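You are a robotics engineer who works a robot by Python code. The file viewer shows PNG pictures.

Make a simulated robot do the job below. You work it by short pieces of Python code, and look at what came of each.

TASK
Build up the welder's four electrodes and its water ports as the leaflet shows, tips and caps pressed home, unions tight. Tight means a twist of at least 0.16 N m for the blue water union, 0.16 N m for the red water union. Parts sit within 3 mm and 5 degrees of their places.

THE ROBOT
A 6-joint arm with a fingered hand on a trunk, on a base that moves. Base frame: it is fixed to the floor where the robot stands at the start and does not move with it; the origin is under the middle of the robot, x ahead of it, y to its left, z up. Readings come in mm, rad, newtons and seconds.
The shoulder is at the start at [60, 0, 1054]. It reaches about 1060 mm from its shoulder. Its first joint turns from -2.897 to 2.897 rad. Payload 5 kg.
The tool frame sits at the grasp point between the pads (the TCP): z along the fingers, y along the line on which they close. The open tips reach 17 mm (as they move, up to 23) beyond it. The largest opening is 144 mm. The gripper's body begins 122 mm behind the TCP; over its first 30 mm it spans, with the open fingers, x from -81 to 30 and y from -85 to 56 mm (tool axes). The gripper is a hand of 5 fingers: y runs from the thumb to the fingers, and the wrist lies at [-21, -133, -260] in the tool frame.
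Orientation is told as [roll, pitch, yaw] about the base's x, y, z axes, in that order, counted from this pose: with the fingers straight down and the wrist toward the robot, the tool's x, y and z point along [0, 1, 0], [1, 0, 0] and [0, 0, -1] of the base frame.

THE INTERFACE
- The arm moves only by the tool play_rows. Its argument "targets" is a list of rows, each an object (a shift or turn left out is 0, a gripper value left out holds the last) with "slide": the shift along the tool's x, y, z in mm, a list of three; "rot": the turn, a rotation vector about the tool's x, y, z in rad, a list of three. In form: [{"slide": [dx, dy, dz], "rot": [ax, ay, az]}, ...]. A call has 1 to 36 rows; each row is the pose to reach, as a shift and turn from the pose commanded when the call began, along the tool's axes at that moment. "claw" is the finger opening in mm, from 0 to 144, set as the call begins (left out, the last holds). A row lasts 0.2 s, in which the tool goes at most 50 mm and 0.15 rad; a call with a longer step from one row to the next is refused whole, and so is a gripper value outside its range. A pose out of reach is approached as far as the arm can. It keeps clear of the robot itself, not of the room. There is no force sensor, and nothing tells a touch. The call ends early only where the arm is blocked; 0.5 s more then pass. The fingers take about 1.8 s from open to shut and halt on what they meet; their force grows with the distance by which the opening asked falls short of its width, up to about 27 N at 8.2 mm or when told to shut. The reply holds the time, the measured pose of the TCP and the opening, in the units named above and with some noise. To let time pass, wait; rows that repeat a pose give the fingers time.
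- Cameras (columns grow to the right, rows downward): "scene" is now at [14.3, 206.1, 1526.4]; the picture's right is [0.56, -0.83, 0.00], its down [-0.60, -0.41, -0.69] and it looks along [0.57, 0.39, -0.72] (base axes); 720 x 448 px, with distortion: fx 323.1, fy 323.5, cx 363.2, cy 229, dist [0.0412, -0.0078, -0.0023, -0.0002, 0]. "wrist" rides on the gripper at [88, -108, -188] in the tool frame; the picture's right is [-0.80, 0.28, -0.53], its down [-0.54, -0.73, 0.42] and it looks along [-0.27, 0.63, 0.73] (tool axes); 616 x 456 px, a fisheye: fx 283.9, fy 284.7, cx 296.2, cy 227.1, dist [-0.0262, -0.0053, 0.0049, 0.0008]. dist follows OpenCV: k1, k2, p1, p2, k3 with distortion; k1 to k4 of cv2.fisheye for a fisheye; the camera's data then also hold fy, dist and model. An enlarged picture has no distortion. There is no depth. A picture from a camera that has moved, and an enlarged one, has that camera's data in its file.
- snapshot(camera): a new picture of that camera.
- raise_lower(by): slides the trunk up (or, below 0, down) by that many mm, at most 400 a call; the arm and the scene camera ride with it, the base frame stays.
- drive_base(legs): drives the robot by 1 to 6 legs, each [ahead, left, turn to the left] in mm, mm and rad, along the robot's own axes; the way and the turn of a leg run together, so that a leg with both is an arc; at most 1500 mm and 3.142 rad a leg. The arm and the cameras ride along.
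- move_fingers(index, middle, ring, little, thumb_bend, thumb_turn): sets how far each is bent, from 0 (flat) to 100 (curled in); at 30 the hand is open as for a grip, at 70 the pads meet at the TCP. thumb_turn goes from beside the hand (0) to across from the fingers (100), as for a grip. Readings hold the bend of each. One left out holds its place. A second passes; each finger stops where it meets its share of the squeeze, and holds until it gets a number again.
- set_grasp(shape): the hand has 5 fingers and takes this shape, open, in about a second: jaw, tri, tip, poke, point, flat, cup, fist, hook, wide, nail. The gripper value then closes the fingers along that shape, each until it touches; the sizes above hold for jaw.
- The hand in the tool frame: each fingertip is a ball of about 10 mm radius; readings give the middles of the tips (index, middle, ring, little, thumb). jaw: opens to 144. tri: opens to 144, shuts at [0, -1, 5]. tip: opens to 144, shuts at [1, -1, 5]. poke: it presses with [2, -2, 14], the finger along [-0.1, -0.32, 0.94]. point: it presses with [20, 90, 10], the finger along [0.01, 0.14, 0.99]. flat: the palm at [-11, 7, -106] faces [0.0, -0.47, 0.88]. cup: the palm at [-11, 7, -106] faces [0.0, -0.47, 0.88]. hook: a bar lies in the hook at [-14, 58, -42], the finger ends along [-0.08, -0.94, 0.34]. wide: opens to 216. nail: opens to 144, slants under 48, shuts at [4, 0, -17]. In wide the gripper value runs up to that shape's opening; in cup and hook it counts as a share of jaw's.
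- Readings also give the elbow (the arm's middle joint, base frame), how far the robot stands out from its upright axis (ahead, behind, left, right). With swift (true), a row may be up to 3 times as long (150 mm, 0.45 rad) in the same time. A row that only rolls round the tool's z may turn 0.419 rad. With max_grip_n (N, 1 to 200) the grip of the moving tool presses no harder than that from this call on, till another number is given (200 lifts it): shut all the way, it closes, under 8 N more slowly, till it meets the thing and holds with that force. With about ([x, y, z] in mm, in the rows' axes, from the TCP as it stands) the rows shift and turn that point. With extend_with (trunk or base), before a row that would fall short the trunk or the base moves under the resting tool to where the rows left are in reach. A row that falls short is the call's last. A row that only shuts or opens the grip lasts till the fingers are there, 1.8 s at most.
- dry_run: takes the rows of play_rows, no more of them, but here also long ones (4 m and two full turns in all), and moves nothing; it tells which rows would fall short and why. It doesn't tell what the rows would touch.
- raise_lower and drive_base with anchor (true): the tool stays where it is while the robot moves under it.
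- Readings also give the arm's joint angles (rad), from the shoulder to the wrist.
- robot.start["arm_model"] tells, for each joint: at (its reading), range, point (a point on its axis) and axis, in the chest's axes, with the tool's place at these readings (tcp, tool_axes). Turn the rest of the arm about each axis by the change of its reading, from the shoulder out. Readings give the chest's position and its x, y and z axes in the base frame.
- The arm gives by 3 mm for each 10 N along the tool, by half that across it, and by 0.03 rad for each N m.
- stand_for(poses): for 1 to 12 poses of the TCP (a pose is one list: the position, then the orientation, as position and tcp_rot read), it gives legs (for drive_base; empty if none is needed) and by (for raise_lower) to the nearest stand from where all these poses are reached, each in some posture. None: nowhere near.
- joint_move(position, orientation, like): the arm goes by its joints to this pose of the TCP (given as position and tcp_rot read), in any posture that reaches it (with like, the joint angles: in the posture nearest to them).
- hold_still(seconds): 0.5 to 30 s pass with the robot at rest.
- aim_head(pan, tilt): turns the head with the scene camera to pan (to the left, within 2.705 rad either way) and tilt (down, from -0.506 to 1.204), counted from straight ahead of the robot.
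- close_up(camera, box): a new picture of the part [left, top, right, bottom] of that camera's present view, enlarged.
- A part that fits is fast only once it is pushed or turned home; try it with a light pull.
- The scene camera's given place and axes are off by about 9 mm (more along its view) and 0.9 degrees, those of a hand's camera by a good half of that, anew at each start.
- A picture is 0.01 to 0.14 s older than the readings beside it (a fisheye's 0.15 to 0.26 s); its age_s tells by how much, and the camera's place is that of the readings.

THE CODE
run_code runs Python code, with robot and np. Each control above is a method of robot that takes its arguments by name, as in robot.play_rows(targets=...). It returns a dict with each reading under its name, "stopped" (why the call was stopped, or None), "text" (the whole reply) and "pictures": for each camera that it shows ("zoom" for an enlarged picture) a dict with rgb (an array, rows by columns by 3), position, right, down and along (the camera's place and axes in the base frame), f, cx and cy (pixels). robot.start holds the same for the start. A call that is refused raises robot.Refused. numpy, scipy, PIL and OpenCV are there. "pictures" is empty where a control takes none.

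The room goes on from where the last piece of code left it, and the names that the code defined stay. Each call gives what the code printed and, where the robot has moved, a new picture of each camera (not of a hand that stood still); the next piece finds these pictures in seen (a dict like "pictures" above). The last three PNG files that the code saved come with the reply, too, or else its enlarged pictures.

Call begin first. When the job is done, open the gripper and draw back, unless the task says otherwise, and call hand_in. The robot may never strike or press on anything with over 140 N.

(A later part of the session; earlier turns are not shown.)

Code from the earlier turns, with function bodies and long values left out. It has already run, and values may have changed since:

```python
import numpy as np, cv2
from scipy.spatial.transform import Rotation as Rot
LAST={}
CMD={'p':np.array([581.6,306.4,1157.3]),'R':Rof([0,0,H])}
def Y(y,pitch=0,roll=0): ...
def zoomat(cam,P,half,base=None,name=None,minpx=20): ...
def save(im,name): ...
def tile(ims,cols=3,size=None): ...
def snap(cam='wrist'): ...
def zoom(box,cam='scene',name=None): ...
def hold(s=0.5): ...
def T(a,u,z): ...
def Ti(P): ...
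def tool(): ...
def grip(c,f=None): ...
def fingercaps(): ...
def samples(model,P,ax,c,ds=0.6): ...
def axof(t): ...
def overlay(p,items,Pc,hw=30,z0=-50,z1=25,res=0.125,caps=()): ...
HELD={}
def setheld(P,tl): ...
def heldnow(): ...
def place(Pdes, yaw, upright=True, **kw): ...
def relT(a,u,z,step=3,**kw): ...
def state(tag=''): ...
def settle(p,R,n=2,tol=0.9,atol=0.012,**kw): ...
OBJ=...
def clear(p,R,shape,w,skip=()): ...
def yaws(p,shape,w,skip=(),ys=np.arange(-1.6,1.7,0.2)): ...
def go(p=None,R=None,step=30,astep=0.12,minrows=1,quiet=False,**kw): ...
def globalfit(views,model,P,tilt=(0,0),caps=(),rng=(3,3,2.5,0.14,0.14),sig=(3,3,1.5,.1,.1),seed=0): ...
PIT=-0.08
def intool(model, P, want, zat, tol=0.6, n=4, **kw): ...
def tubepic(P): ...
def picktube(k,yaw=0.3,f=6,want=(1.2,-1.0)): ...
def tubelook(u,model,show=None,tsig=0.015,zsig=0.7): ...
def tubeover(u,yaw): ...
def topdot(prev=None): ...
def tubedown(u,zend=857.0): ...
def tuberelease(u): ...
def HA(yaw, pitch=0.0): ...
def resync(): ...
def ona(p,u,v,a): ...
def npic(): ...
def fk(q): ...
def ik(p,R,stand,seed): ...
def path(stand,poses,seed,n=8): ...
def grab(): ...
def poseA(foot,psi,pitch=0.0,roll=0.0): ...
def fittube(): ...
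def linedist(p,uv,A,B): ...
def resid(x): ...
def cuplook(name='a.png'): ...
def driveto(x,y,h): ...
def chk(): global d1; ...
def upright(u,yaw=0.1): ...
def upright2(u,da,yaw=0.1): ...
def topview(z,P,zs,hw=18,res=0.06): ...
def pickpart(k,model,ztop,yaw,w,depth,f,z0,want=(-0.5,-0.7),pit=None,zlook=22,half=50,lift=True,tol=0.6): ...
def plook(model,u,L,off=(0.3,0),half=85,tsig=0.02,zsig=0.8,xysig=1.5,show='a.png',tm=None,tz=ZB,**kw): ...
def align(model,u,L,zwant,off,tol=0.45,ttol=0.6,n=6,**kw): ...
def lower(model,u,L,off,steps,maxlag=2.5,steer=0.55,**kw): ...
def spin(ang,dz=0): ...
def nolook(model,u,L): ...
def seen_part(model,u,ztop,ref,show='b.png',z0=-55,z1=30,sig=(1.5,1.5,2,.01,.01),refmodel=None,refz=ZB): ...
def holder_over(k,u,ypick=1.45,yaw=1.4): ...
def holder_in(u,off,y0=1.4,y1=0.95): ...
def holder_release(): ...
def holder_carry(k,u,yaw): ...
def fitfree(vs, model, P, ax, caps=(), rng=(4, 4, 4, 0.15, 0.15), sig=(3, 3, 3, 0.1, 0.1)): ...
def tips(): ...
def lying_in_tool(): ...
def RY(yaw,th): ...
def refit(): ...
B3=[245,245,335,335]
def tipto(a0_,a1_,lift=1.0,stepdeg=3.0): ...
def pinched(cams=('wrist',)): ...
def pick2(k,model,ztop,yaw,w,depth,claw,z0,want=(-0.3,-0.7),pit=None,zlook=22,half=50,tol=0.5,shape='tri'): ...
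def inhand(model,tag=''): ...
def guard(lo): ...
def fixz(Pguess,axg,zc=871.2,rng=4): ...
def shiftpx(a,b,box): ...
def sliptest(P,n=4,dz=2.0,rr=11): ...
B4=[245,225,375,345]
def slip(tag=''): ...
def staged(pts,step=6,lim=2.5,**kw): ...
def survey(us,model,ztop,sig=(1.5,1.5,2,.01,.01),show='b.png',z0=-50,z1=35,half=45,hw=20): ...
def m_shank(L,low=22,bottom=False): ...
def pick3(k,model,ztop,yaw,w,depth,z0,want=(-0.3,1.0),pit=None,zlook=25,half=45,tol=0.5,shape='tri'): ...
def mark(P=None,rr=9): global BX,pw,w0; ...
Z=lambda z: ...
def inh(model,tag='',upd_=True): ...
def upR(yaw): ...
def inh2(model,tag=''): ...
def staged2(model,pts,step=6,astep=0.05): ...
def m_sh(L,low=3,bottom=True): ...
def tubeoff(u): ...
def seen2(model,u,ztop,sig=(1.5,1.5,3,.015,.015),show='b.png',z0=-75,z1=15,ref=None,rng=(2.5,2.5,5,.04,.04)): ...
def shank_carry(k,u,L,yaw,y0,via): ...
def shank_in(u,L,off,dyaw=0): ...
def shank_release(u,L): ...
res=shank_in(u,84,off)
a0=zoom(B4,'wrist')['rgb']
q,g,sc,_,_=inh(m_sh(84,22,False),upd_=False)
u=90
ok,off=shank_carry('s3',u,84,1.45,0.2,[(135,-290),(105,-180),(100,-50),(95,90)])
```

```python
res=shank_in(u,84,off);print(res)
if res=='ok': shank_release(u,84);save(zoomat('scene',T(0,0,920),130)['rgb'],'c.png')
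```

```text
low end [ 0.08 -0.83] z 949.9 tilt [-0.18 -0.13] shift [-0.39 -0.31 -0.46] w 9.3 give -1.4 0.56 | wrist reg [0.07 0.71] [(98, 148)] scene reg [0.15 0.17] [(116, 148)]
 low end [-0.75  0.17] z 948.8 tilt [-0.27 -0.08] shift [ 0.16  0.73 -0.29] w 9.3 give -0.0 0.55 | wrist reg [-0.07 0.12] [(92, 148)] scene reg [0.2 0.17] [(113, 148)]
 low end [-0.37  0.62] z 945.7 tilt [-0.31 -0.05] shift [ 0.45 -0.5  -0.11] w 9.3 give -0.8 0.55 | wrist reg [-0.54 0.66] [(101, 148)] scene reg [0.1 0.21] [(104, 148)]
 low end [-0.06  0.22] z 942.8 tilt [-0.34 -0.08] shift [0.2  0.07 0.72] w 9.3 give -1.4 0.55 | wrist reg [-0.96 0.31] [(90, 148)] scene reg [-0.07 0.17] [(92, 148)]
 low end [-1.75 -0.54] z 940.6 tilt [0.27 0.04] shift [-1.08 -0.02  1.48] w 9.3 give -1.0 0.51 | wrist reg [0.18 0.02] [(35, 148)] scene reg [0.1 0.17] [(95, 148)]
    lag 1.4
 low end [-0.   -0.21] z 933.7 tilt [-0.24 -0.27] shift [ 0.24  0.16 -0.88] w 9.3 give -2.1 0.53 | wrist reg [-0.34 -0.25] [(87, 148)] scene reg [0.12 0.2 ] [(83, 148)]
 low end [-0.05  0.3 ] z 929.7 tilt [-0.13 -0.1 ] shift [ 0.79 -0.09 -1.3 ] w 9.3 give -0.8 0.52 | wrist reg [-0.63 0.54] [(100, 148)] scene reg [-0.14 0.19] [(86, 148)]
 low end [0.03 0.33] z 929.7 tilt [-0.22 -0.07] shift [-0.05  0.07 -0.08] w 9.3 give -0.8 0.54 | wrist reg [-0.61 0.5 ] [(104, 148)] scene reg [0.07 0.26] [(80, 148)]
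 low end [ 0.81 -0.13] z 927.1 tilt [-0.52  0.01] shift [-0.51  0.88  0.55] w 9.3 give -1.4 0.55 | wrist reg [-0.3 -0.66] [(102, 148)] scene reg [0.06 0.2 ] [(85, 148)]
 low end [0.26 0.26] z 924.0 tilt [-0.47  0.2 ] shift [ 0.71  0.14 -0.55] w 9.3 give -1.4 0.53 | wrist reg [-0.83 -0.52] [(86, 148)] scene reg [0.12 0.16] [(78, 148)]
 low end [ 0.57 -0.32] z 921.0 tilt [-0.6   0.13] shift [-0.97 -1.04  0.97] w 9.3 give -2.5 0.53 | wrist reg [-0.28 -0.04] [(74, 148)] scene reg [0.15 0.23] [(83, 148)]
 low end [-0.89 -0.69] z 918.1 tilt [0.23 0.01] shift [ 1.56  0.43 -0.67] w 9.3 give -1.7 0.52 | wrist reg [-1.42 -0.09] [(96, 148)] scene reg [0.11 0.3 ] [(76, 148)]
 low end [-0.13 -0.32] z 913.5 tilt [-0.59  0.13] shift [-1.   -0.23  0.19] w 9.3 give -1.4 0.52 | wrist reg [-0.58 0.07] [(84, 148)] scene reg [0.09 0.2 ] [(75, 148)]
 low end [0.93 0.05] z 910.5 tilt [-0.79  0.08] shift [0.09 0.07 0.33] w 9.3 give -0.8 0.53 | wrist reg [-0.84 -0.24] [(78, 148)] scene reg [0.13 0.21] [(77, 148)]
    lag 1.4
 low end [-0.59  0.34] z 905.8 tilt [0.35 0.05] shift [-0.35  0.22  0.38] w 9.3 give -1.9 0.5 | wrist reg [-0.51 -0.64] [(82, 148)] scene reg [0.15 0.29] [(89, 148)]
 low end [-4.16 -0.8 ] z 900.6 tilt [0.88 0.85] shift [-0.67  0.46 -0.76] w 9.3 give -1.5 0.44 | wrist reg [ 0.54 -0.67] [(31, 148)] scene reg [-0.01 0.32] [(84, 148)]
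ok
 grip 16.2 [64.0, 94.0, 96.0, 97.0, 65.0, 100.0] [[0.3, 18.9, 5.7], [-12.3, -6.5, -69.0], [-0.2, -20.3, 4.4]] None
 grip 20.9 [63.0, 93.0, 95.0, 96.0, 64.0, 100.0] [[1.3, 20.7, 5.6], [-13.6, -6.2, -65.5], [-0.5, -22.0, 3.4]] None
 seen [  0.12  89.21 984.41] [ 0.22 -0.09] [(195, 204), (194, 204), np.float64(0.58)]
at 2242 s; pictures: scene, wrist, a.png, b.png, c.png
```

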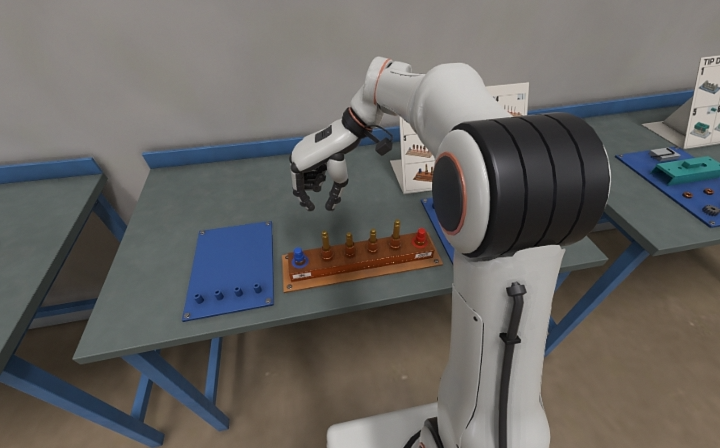

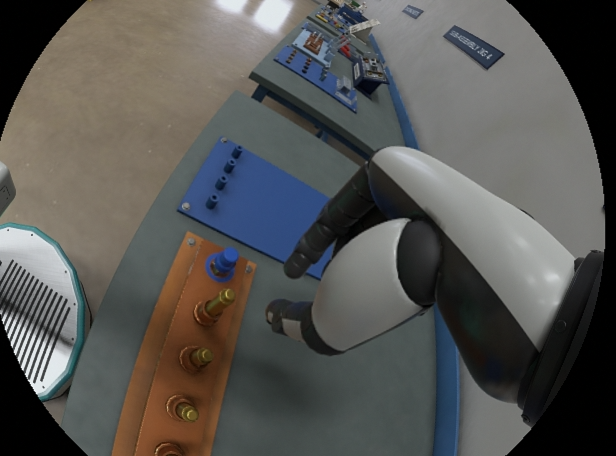

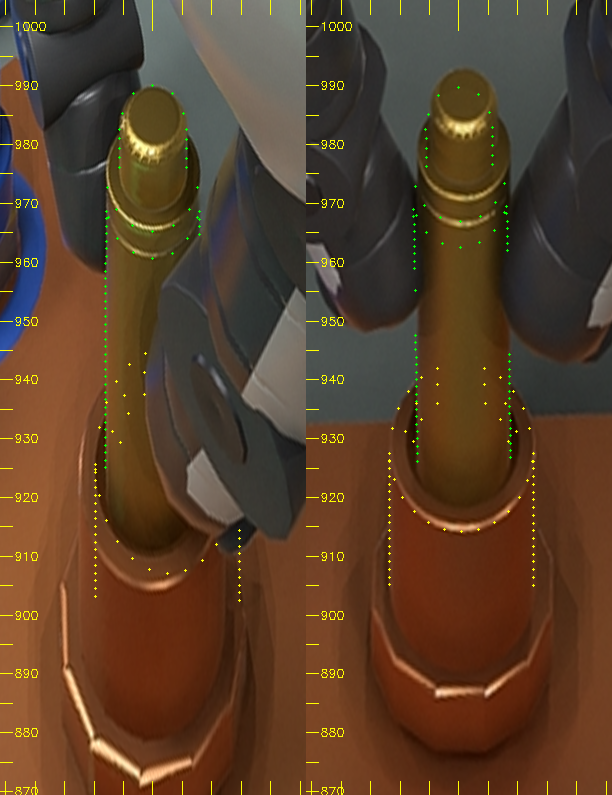

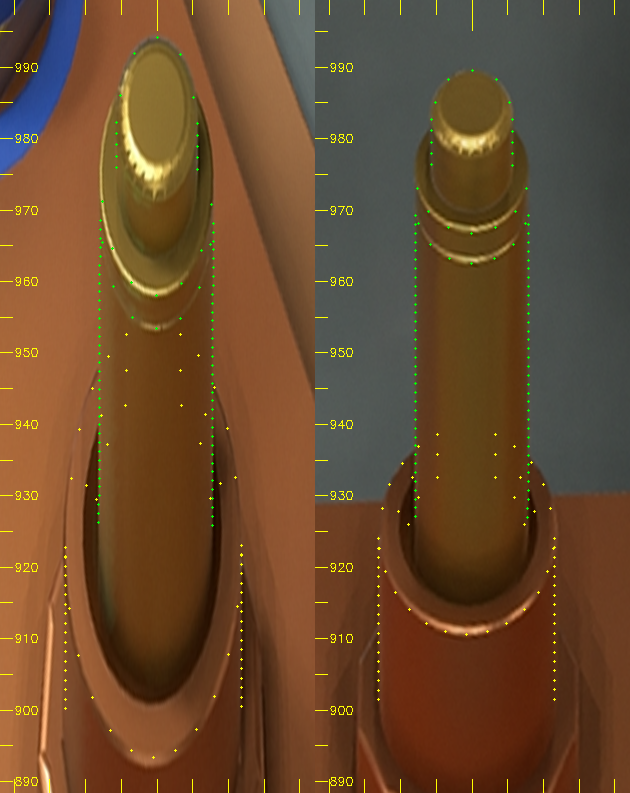

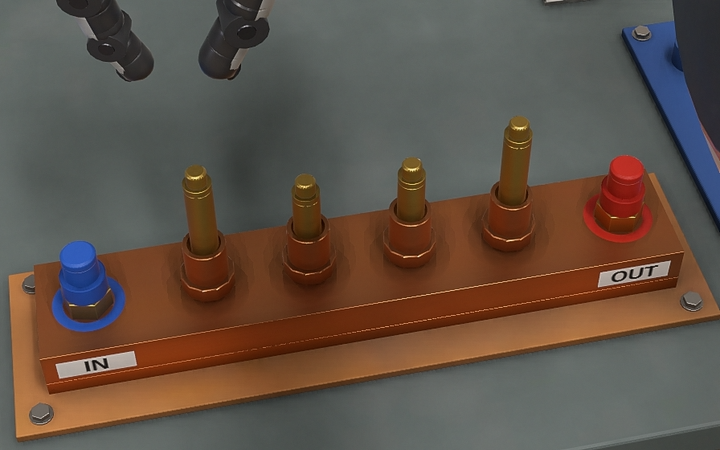

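```python
OBJ['sh1']=[0,90,8,984]
go(T(110,-150,1050),Y(0.9,PIT),quiet=True,claw=28);go(T(60,-290,1000),Y(0.6,PIT),quiet=True)
for k in ('t1','t2','t3','t4'):
    print(k,end=' ');yaws(T(*OBJ[k][:2],873.5),'tip',28,skip=(k,),ys=np.arange(-0.4,1.5,0.2))
settle(T(40,-262,905),Y(0.6,PIT),n=0,step=15)
zs=zoomat('scene',T(5.6,-260.2,866),18);zw=zoomat('wrist',T(5.6,-260.2,866),18)
save(tile([overlay(z,[],T(5.6,-260.2,876),hw=14,z0=-34,z1=10,res=0.06) for z in (zw,zs)]),'a.png')
```

```text
t1 -0.4:28cupb -0.2:29cupb 0.0:32cupb 0.2:37cupb 0.4:43cupb 0.6:44t3 0.8:38t3 1.0:35t3 1.2:33t3 1.4:31ru
t2 -0.4:17cupb -0.2:22cupb 0.0:26cupb 0.2:22cupb 0.4:17cupb 0.6:12cupb 0.8:7cupb 1.0:2cupb 1.2:-3cupb 1.4:-5cupb
t3 -0.4:16t4 -0.2:23t4 0.0:30t4 0.2:37t4 0.4:38t4 0.6:38t4 0.8:38t1 1.0:33t4 1.2:28t4 1.4:22t4
t4 -0.4:17t3 -0.2:23t3 0.0:25cupr 0.2:25cupr 0.4:27cupr 0.6:31cupr 0.8:36cupr 1.0:33t3 1.2:26t3 1.4:19t3
 settled 0 [  38.26 -261.35  905.08] err [ 1.84 -0.28 -0.08] [ 0.96 -2.35  6.39] w 25.1
at 2249 s; pictures: scene, wrist, a.png
```

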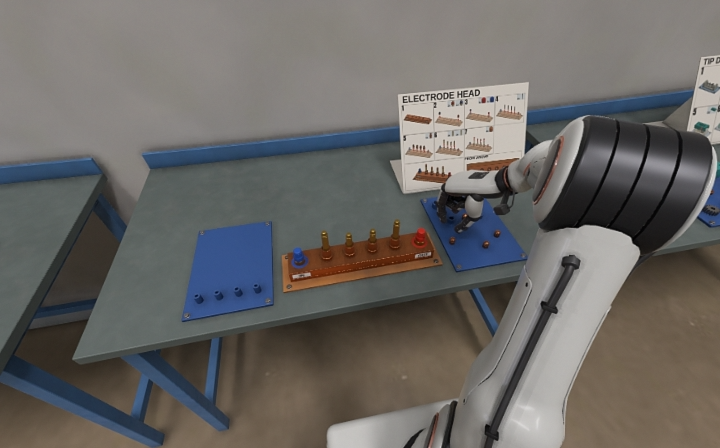

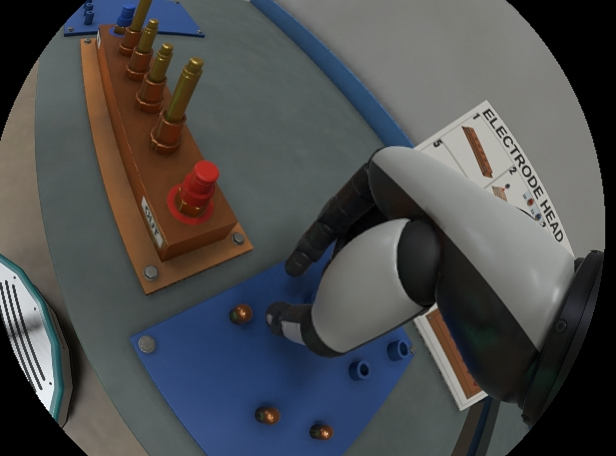

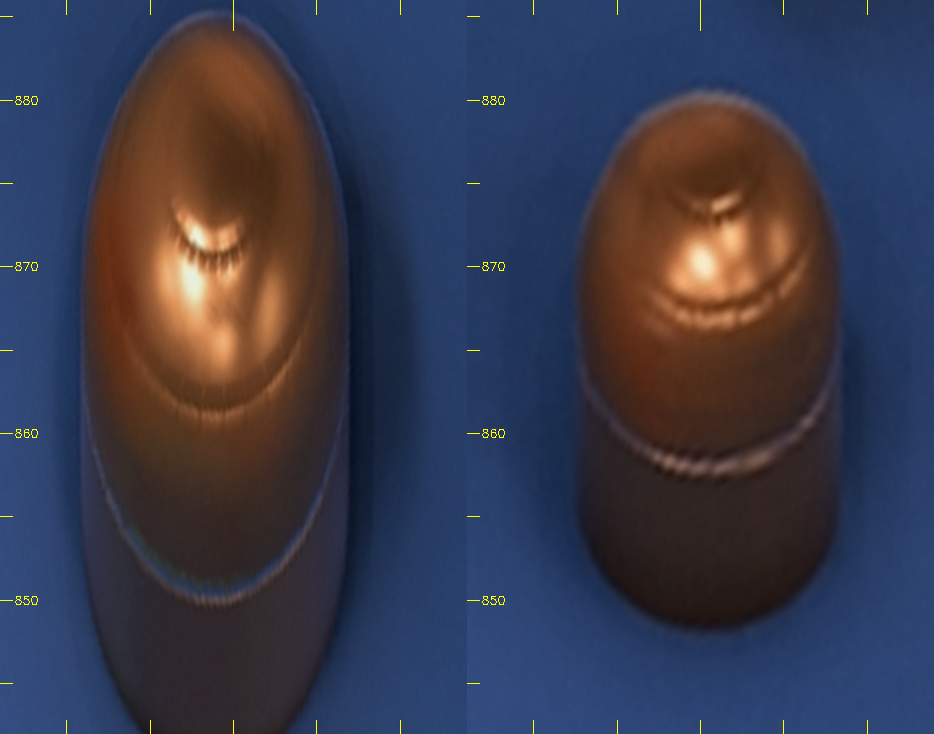

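```python
_samples=samples
def samples(model,P,ax,c,ds=0.6):
    rest=[m for m in model if m[0]!='sph'];Xs=[];Ts=[]
    if rest: X,Tn=_samples(rest,P,ax,c,ds);Xs.append(X);Ts.append(Tn)
    for m in model:
        if m[0]=='sph':
            _,r,z=m[:3];C=P+z*ax;v=c-C;v/=np.linalg.norm(v);e=np.cross(ax,v);e/=np.linalg.norm(e);up=np.cross(v,e);up*=np.sign(up@ax)
            t=np.linspace(0.1,np.pi-0.1,int(np.pi*r/ds/1.3));Xs.append(C+r*(np.cos(t)[:,None]*e+np.sin(t)[:,None]*up));Ts.append(-np.sin(t)[:,None]*e+np.cos(t)[:,None]*up)
    return np.vstack(Xs),np.vstack(Ts)
LTIP=20.4
M_TIP=[('cyl',7.85,-19.5,-7.5),('rim',7.85,-11.1,0,75),('rim',7.75,-20.1,0,75),('rim',6.3,-3.4,0,55),('sph',7.85,-7.3)]
ims=[]
for z in (zw,zs):
    r=globalfit([z],M_TIP,T(5.6,-260.2,876.4),(0,0),rng=(3,3,.01,1e-3,1e-3),sig=(5,5,1,1,1));print(Ti(r[0]),r[2]/r[3]);ims.append(overlay(z,[(M_TIP,r[0],(0,0),(0,255,0))],r[0],hw=14,z0=-38,z1=12,res=0.08))
save(tile(ims),'b.png')
P=pick3('t1',M_TIP,876.4,0.6,28,3.2,-36,want=(0.7,-0.6),shape='tip',tol=0.45,zlook=24,half=30,pit=-0.04)
state();save(tile([zoom(B3,'wrist')['rgb'],zoomat('scene',P-[0,0,8],28)['rgb']],2,450),'c.png')
```

```text
[   5.69 -259.17  876.4 ] 0.6313708253832526
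[   5.4  -260.68  876.4 ] 0.6050885609958835
clear (42.5, 't3')
 settled 0 [   3.85 -260.2   900.95] err [ 1.72  0.36 -0.55] [-5.31  2.84  7.26] w 25.1
 
 part [   5.98 -259.78  876.4 ] tilt [ 0.04 -0.04] [(71, 113), np.float64(0.65)]
 settled 1 [   6.49 -259.75  877.07] err [ 0.28 -0.33  1.14] [-3.99 -0.43 -2.58] w 25.8
 cmd [   6.74 -260.21  873.79] tool [   6.16 -260.78  876.07] rot err [ 2.05  2.64 -1.58] w 25.0 [[-0.3, 23.2, 5.8], [-12.8, -5.5, -66.1], [0.4, -24.1, 3.6]]
 
 part [   5.84 -260.05  876.4 ] tilt [ 0.02 -0.  ] [(85, 113), np.float64(0.66)]
   in tool [ 0.76 -0.15  7.87]
 cmd [   6.74 -260.21  873.79] tool [   6.16 -260.78  876.07] rot err [ 2.05  2.64 -1.58] w 25.0 [[-0.3, 23.2, 5.8], [-12.8, -5.5, -66.1], [0.4, -24.1, 3.6]]
at 2255 s; pictures: scene, wrist, b.png, a.png, c.png
```

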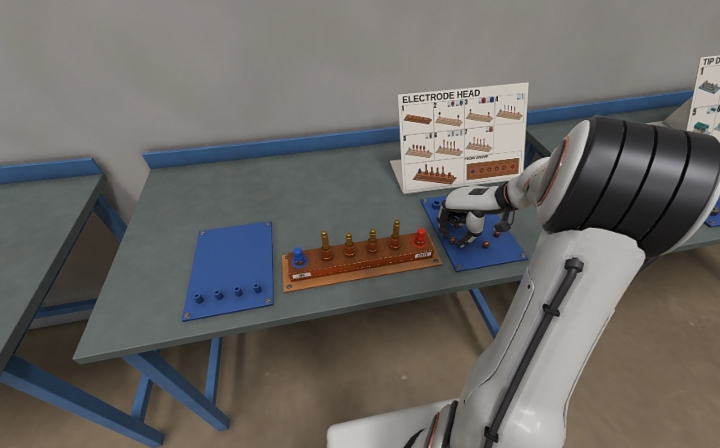

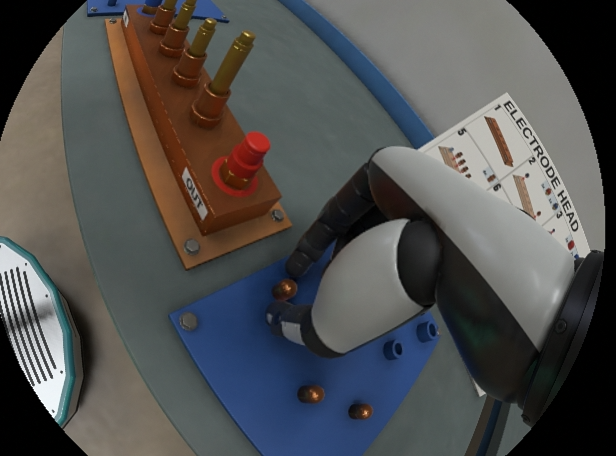

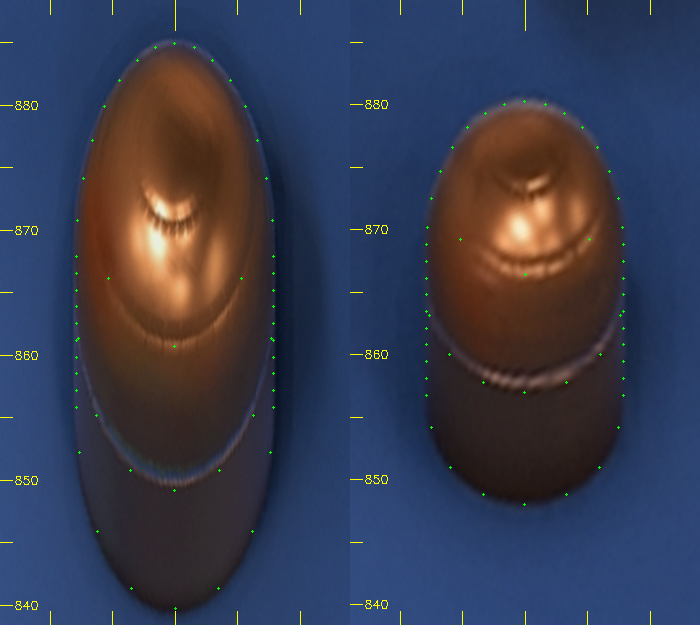

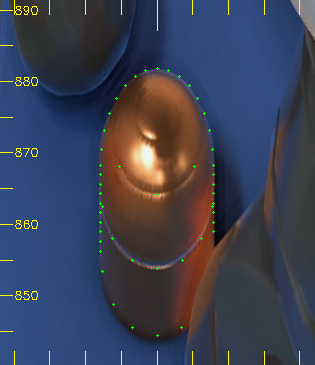

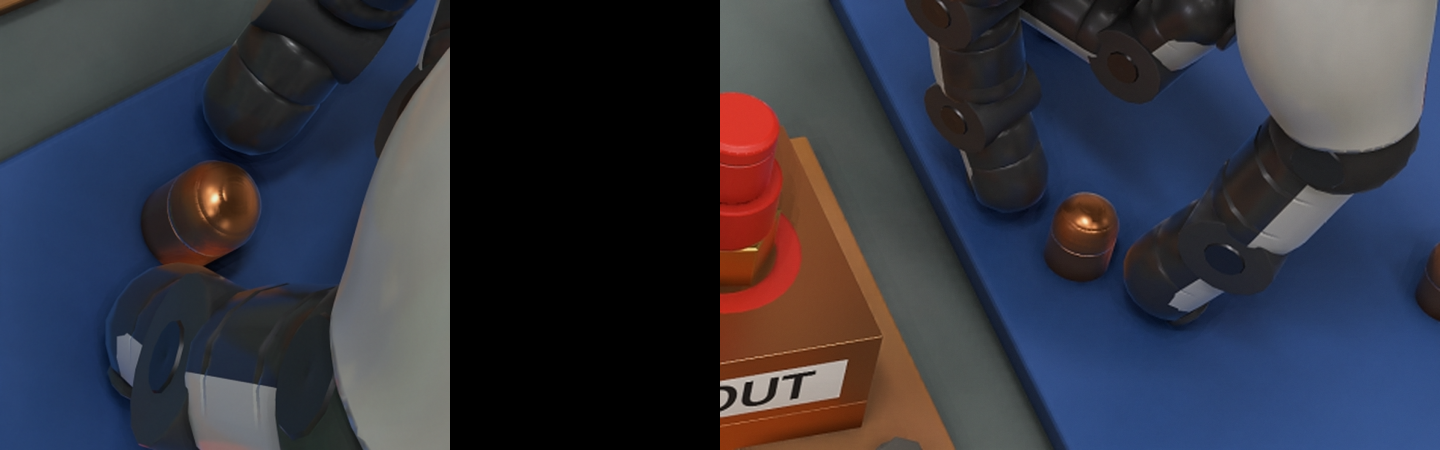

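```python
relT(0,0,5,step=2);hold();state()
for i in range(6):
    relT(0,0,-1,step=1);hold();tp_,_=tool();print(round(CMD['p'][2],1),round(tp_[2],1),round(LAST['position'][2],1),tips()[0],tips()[2])
    if tp_[2]-CMD['p'][2]>2.2: break
```

```text
cmd [   6.74 -260.21  878.79] tool [   6.69 -260.9   878.52] rot err [ 5.01 -1.86 -0.37] w 25.8 [[-0.3, 23.2, 5.8], [-12.8, -5.5, -66.1], [0.3, -25.9, 4.4]]
877.8 877.5 878.0 [-0.3, 23.2, 5.8] [0.3, -25.9, 4.4]
876.8 877.1 877.6 [-0.3, 23.2, 5.8] [0.4, -25.0, 4.3]
875.8 876.1 876.7 [-0.3, 23.2, 5.8] [0.4, -25.0, 4.3]
874.8 876.2 876.8 [-0.3, 23.2, 5.8] [0.4, -25.0, 4.3]
873.8 877.1 876.6 [-0.3, 23.2, 5.8] [0.4, -24.8, 3.4]
at 2262 s; pictures: scene, wrist
```

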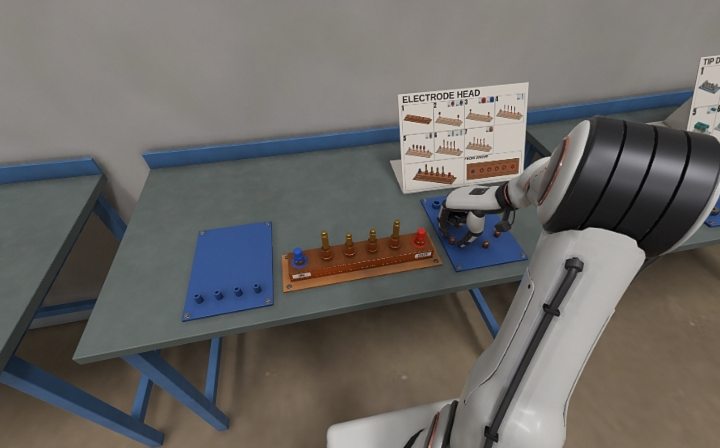

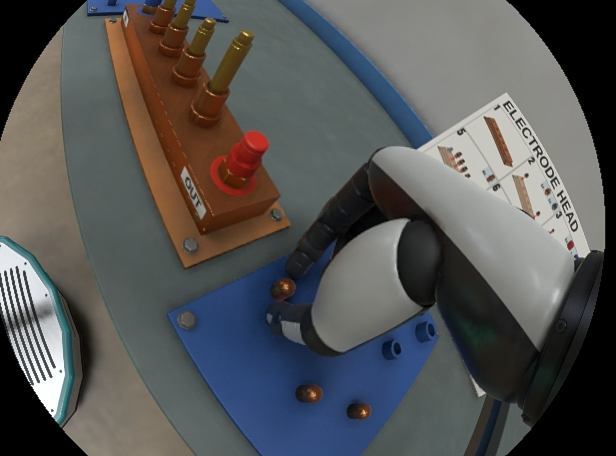

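```python
ZTIP=878.9
relT(0,0,3.3,step=1.5);hold()
P,tl=intool(M_TIP,T(5.8,-260,ZTIP),np.array((0.6,-0.6)),-8,tol=0.45,n=5,sig=(1.5,1.5,0.1,.003,.003),z0=-36,z1=15,half=30)
tp_,_=tool();relT(0,0,875.9-CMD['p'][2]);hold();state();setheld(P,(0,0))
a0=zoom(B3,'wrist')['rgb'];grip(0,7);hold(0.7);a1=zoom(B3,'wrist')['rgb']
def inht(tag='',upd_=False):
    P0,t0=heldnow();z=zoomat('wrist',P0-[0,0,10],28);tp_,tR=tool()
    r=globalfit([z],M_TIP,P0,t0,fingercaps(),rng=(3,3,3,.15,.15),sig=(1.5,1.0,1.5,.08,.08))
    q=tR.T@(r[0]-tp_);ax=tR.T@axof(r[1]);g=q+ax*(5-q[2])/ax[2];sc=r[2]/r[3]
    print(' ',tag,'top',q,'at pinch',g[:2],'axis',np.degrees(ax[:2]),round(sc,2),'w',LAST['width'],tips())
    if upd_ and sc>0.35: setheld(r[0],r[1])
    return q,g,sc,z,r
inht('closed');relT(0,0,5,step=1.5);hold(1.0);inht('lifted');a2=zoom(B3,'wrist')['rgb']
save(tile([a0,a1,a2],3,450),'a.png');save(zoomat('scene',P-[0,0,4],28)['rgb'],'b.png')
```

```text
part [   4.37 -260.61  878.89] tilt [ 0.05 -0.02] [(108, 113), np.float64(0.65)]
   in tool [ 4.66 -2.19  5.53]
 
 part [   3.46 -259.85  878.89] tilt [0.04 0.01] [(107, 113), np.float64(0.64)]
   in tool [ 0.58 -0.54  7.19]
 cmd [   3.5 -258.   875.9] tool [   4.33 -259.84  876.06] rot err [ 6.84 -0.28 -1.24] w 27.5 [[-0.3, 23.2, 5.8], [-12.8, -5.5, -66.1], [0.8, -26.2, 3.8]]
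 grip 11.0 [68.0, 100.0, 100.0, 100.0, 65.0, 100.0] [[0.8, 13.2, 6.4], [-12.6, -5.8, -80.7], [0.4, -19.3, 3.9]] None
  closed top [ 0.02 -1.88 -0.91] at pinch [ 0.24 -2.51] axis [-2.09  5.99] 0.54 w 11.0 [[0.8, 13.2, 6.4], [-11.5, -3.6, -82.1], [0.4, -19.3, 3.9]]
  lifted top [ 0.29 -2.34 -1.  ] at pinch [ 0.35 -2.72] axis [-0.59  3.62] 0.54 w 11.0 [[0.8, 13.2, 6.4], [-11.5, -3.6, -82.1], [0.4, -19.3, 3.9]]
at 2270 s; pictures: scene, wrist, a.png, b.png
```

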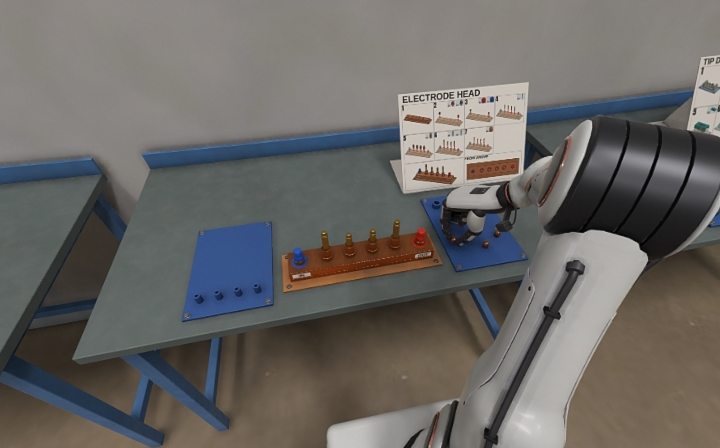

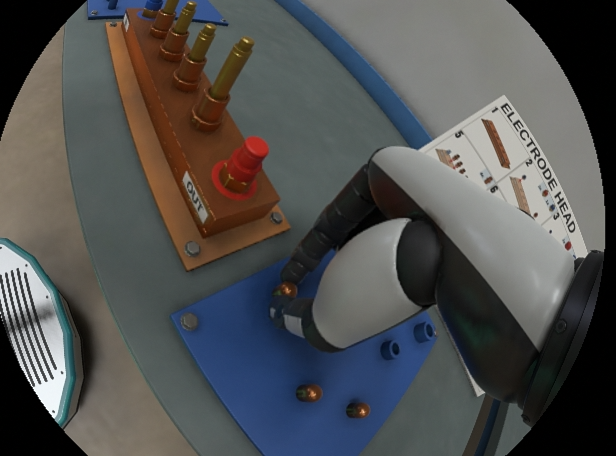

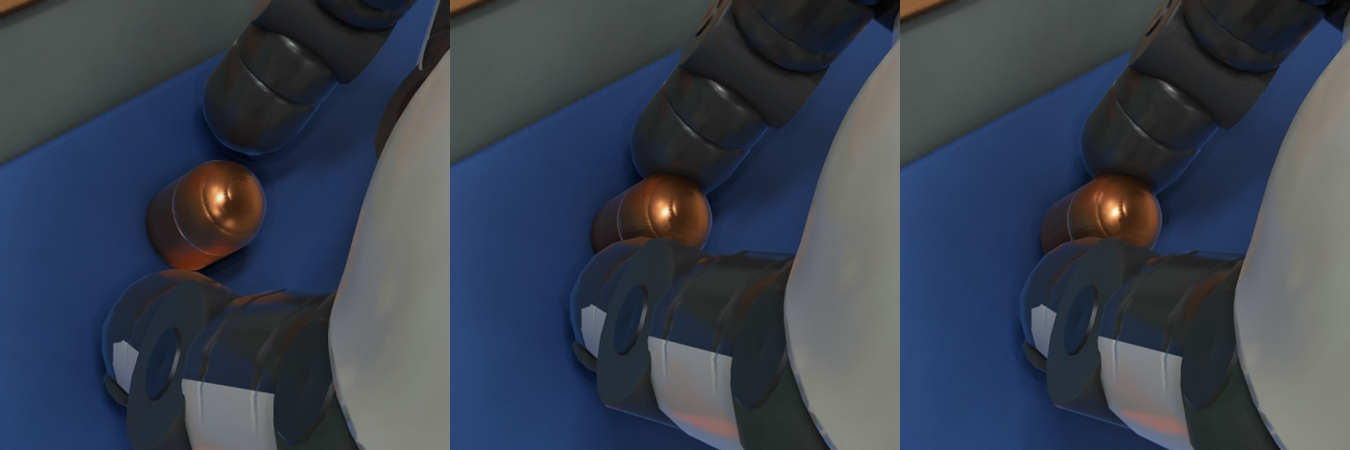

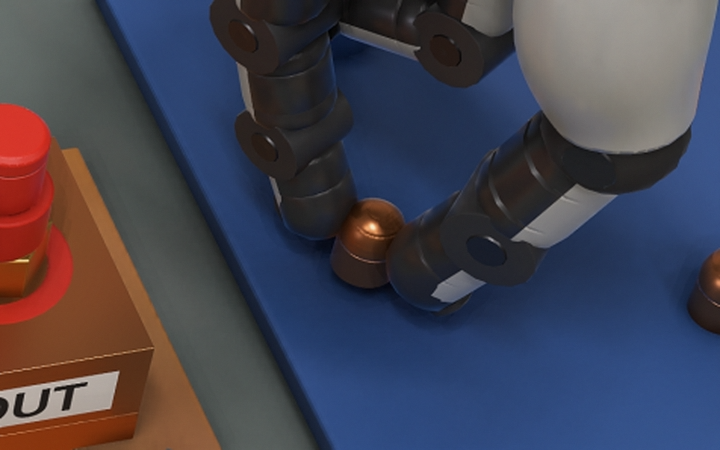

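```python
import inspect
state()
```

```text
 cmd [   3.5 -258.   880.9] tool [   4.01 -260.66  881.92] rot err [ 6.   -0.5  -1.66] w 11.0 [[0.8, 13.2, 6.4], [-11.5, -3.6, -82.1], [0.4, -19.3, 3.9]]
at 2270 s; pictures: none, as the robot has not moved
```

```python
print(M_TIP, HELD, OBJ)
q_,g_,sc_,z_,r_=inht('t1',upd_=True)
save(overlay(z_,[(M_TIP,r_[0],r_[1],(0,255,0))],r_[0],hw=22,z0=-36,z1=15,res=0.1,caps=fingercaps()),'a.png')
from PIL import Image
Image.fromarray(snap('scene')['rgb']).resize((1440,896)).save('b.png')
```

```text
[('cyl', 7.85, -19.5, -7.5), ('rim', 7.85, -11.1, 0, 75), ('rim', 7.75, -20.1, 0, 75), ('rim', 6.3, -3.4, 0, 55), ('sph', 7.85, -7.3)] {'p': array([ 0.5 , -0.6 , -2.85]), 'ax': array([ 0.  ,  0.04, -1.  ])} {'t1': [5.6, -260.2, 8, 876], 't2': [87.9, -333, 8, 876], 't3': [-26.2, -344.9, 8, 876], 't4': [5.5, -393.3, 8, 876], 'cupb': [87.2, -289.2, 12, 870], 'cupr': [87.2, -379.5, 12, 870], 'bu': [0, 160, 10.5, 934], 'ru': [0, -160, 14, 934], 'tube4': [0, -90, 3, 948], 'tube1': [0, 90, 3, 948], 'tube2': [0, 30, 3, 948], 'tube3': [0, -30, 3, 948], 'hol4': [0, -90, 12.5, 926], 'fl4': [0, -90, 15.5, 901], 'hol3': [0, -30, 12.5, 926], 'fl3': [0, -30, 15.5, 901], 'hol2': [0, 30, 12.5, 926], 'fl2': [0, 30, 15.5, 901], 'bu2': [0, 160, 14, 915], 'hol1': [0, 90, 12.5, 926], 'fl1': [0, 90, 15.5, 901], 'sh3': [0, -30, 8, 964], 'sh2': [0, 30, 8, 964], 'sh4': [0, -90, 8, 984], 'sh1': [0, 90, 8, 984]}
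  t1 top [ 0.3  -2.37 -1.03] at pinch [ 0.36 -2.75] axis [-0.62  3.63] 0.53 w 11.0 [[0.8, 13.2, 6.4], [-11.5, -3.6, -82.1], [0.4, -19.3, 3.9]]
at 2270 s; pictures: a.png, b.png
```

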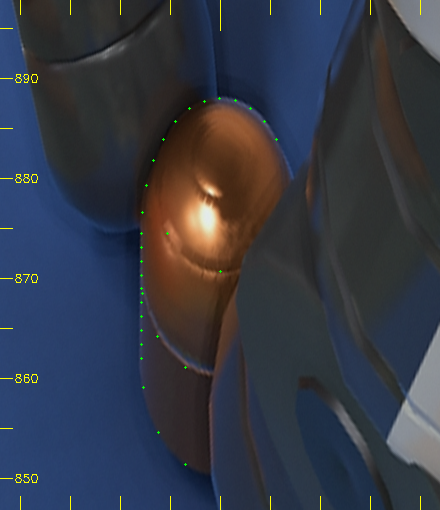

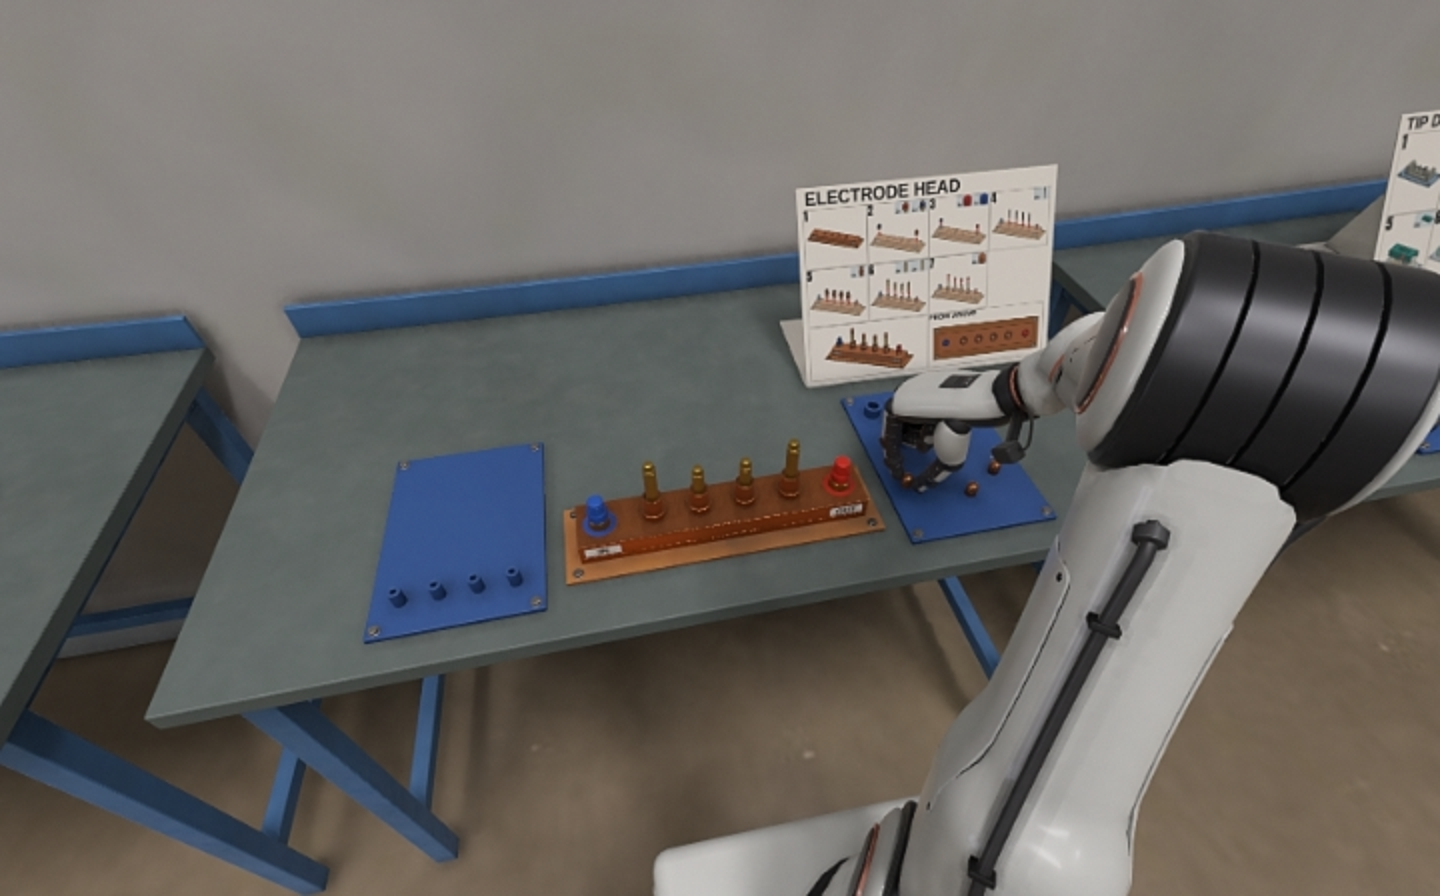

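```python
OBJ.pop('t1',None)
for (a,u,z,y) in [(4,-259,900,0.6),(40,-240,905,0.6),(90,-215,905,0.8),(95,-160,915,1.1),(95,-100,920,1.3),(95,-30,920,1.35),(95,-30,960,1.35),(60,-30,1000,1.35),(30,-30,1000,1.35),(0,-30,1000,1.35),(0,-30,976,1.35),(0,30,976,1.4),(0,-90,996,1.3),(0,90,996,1.45)]:
    print(a,u,z,y,clear(T(a,u,z),Y(y,-0.04),'tip',12,skip=('sh3',) if (a,u)==(0,-30) else ('sh2',) if (a,u)==(0,30) else ('sh4',) if (a,u)==(0,-90) else ('sh1',) if (a,u)==(0,90) else ()))
def stagedt(pts,step=6,astep=0.05):
    for p,R in pts:
        go(p,R,step=step,astep=astep,quiet=True);hold();inht(str(np.round(Ti(p))))
stagedt([(T(4,-259,900),Y(0.6,-0.04)),(T(45,-240,905),Y(0.7,-0.04))])
```

```text
4 -259 900 0.6 (58.6, 'ru')
40 -240 905 0.6 (53.9, 'cupb')
90 -215 905 0.8 (47.4, 'cupb')
95 -160 915 1.1 (57.1, 'ru')
95 -100 920 1.3 (63.4, 'ru')
95 -30 920 1.35 (58.3, 'sh4')
95 -30 960 1.35 (68.2, 'sh4')
60 -30 1000 1.35 (48.1, 'sh3')
30 -30 1000 1.35 (27.5, 'sh3')
0 -30 1000 1.35 (24.9, 'sh4')
0 -30 976 1.35 (10.6, 'sh4')
0 30 976 1.4 (12.4, 'sh1')
0 -90 996 1.3 (34.1, 'tube4')
0 90 996 1.45 (32.8, 'sh2')
  [   4. -259.  900.] top [ 0.94 -2.09 -0.48] at pinch [ 0.98 -2.31] axis [-0.46  2.31] 0.66 w 8.0 [[2.2, 12.3, 6.0], [-11.5, -3.6, -82.1], [1.2, -19.1, 4.3]]
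  [  45. -240.  905.] top [ 1.13 -2.06 -0.64] at pinch [ 1.11 -2.3 ] axis [0.18 2.4 ] 0.61 w 8.0 [[2.2, 12.3, 6.0], [-11.5, -3.6, -82.1], [1.2, -19.1, 4.3]]
at 2275 s; pictures: scene, wrist, 8505_zoom.png, 8512_zoom.png
```

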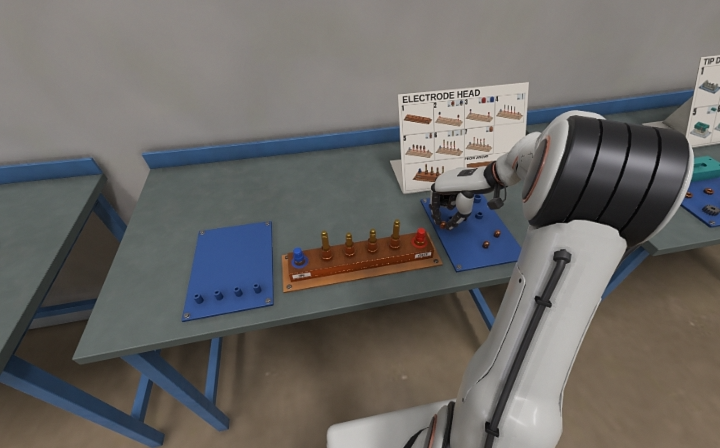

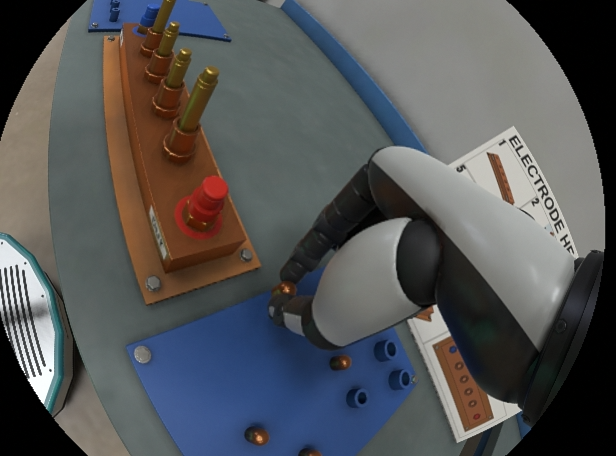

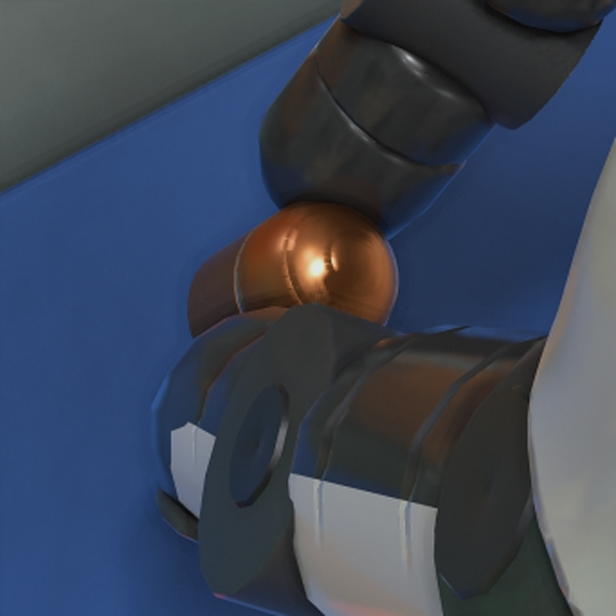

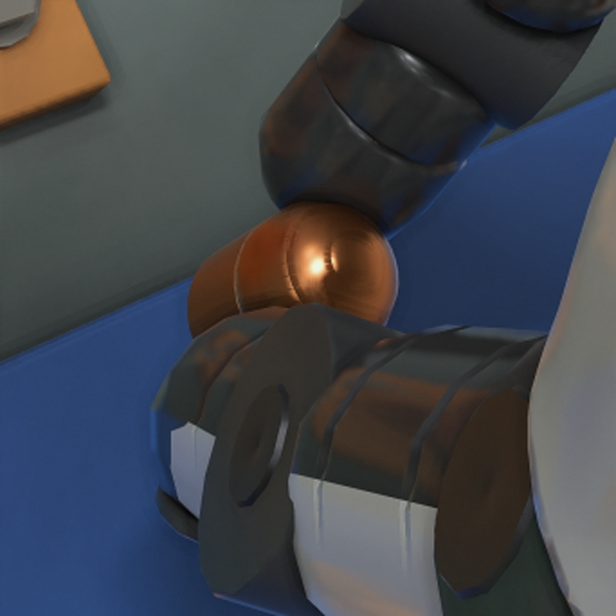

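```python
stagedt([(T(90,-205,905),Y(0.9,-0.04)),(T(95,-110,915),Y(1.25,-0.04)),(T(90,-30,925),Y(1.3,-0.04)),(T(80,-30,992),Y(1.3,-0.04))],step=7)
```

```text
[  90. -205.  905.] top [ 0.58 -1.75 -0.36] at pinch [ 0.67 -2.13] axis [-0.99  4.03] 0.58 w 7.0 [[2.2, 12.3, 6.0], [-11.5, -3.6, -82.1], [0.2, -19.2, 3.9]]
  [  95. -110.  915.] top [ 1.01 -2.3  -0.6 ] at pinch [ 1.02 -2.51] axis [-0.09  2.15] 0.56 w 8.7 [[2.2, 12.3, 6.0], [-11.5, -3.6, -82.1], [1.3, -19.2, 3.7]]
  [ 90. -30. 925.] top [ 0.65 -2.   -0.69] at pinch [ 0.67 -2.37] axis [-0.15  3.75] 0.58 w 10.0 [[2.2, 12.3, 6.0], [-11.5, -3.6, -82.1], [0.3, -19.4, 4.0]]
  [ 80. -30. 992.] top [ 0.68 -2.03 -0.76] at pinch [ 0.7  -2.41] axis [-0.16  3.78] 0.6 w 10.0 [[2.2, 12.3, 6.0], [-11.5, -3.6, -82.1], [0.3, -19.4, 4.0]]
at 2287 s; pictures: scene, wrist, 8527_zoom.png, 8534_zoom.png, 8541_zoom.png
```

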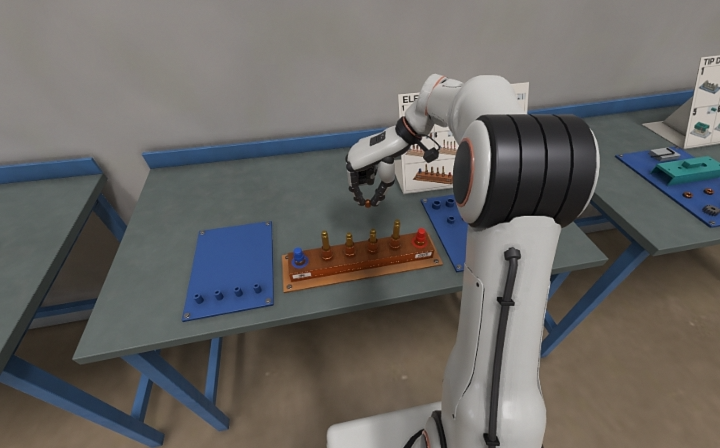

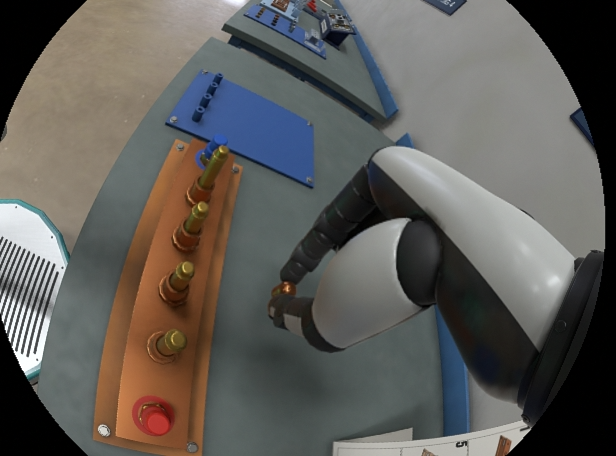

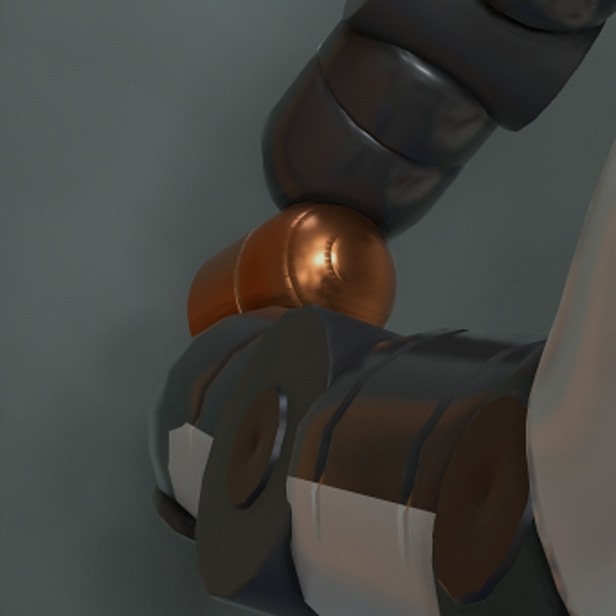

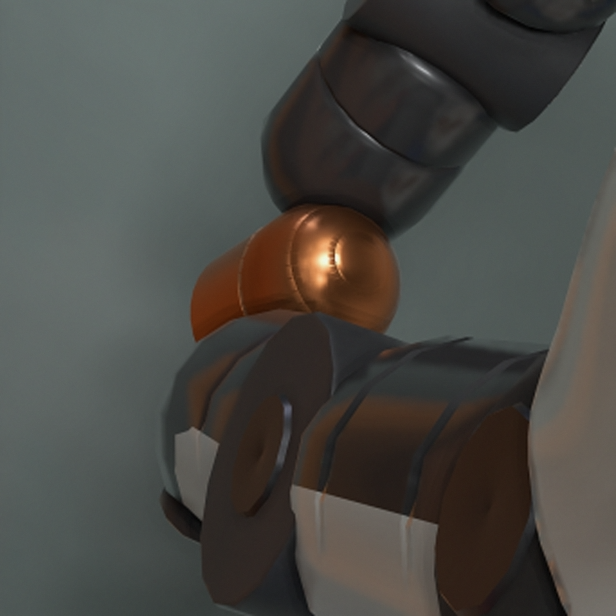

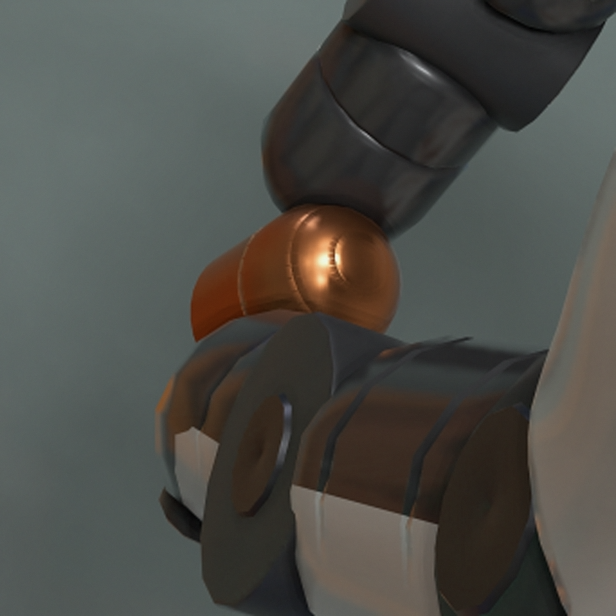

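```python
print([ (round(y,2),clear(T(0,-30,974),Y(y,-0.04),'tip',28,skip=('sh3',))) for y in np.arange(0.8,1.5,0.1)])
inht('',upd_=True)
p_,R_=place(T(0,-30,993),1.2);print(Ti(p_),Rot.from_matrix(R_@Y(1.2).T).as_rotvec())
go(T(30,-30,993),R_,step=6,astep=0.04,quiet=True);go(p_,R_,step=5,quiet=True);hold()
SHS=m_sh(64.3,27,False);SHL=m_sh(84.3,27,False);print(SHS)
KW=dict(half=40,tm=SHS,tz=964.3,z0=-60,tsig=0.05,zsig=1.0)
plook(M_TIP,-30,20.4,(0,0),**KW)
```

```text
[(np.float64(0.8), (19.1, 'tube3')), (np.float64(0.9), (16.9, 'sh4')), (np.float64(1.0), (13.3, 'sh4')), (np.float64(1.1), (9.9, 'sh4')), (np.float64(1.2), (6.9, 'sh4')), (np.float64(1.3), (4.4, 'sh4')), (np.float64(1.4), (2.5, 'sh4'))]
   top [ 0.72 -2.07 -0.77] at pinch [ 0.72 -2.43] axis [-0.06  3.58] 0.59 w 10.0 [[2.2, 12.3, 6.0], [-11.5, -3.6, -82.1], [0.3, -19.4, 4.0]]
[  1.44 -28.29 992.37] [ 0.06 -0.01  0.  ]
[('cyl', 7.9, -37.3, -15), ('cyl', 5.65, -8, -1.7), ('rim', 5.25, -0.3, 100, 180), ('rim', 7.8, -9.2, 0, 75), ('rim', 7.9, -13.3, 0, 70)]
 low end [ 0.55 -0.83] z 972.6 tilt [1.94 0.34] shift [ 0.57  0.19 -0.87] w 10.0 give 0.9 0.54 | wrist reg [0.41 0.45] [(100, 138)] scene reg [ 1.25 -0.23] [(118, 138)]
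at 2292 s; pictures: scene, wrist, a.png
```

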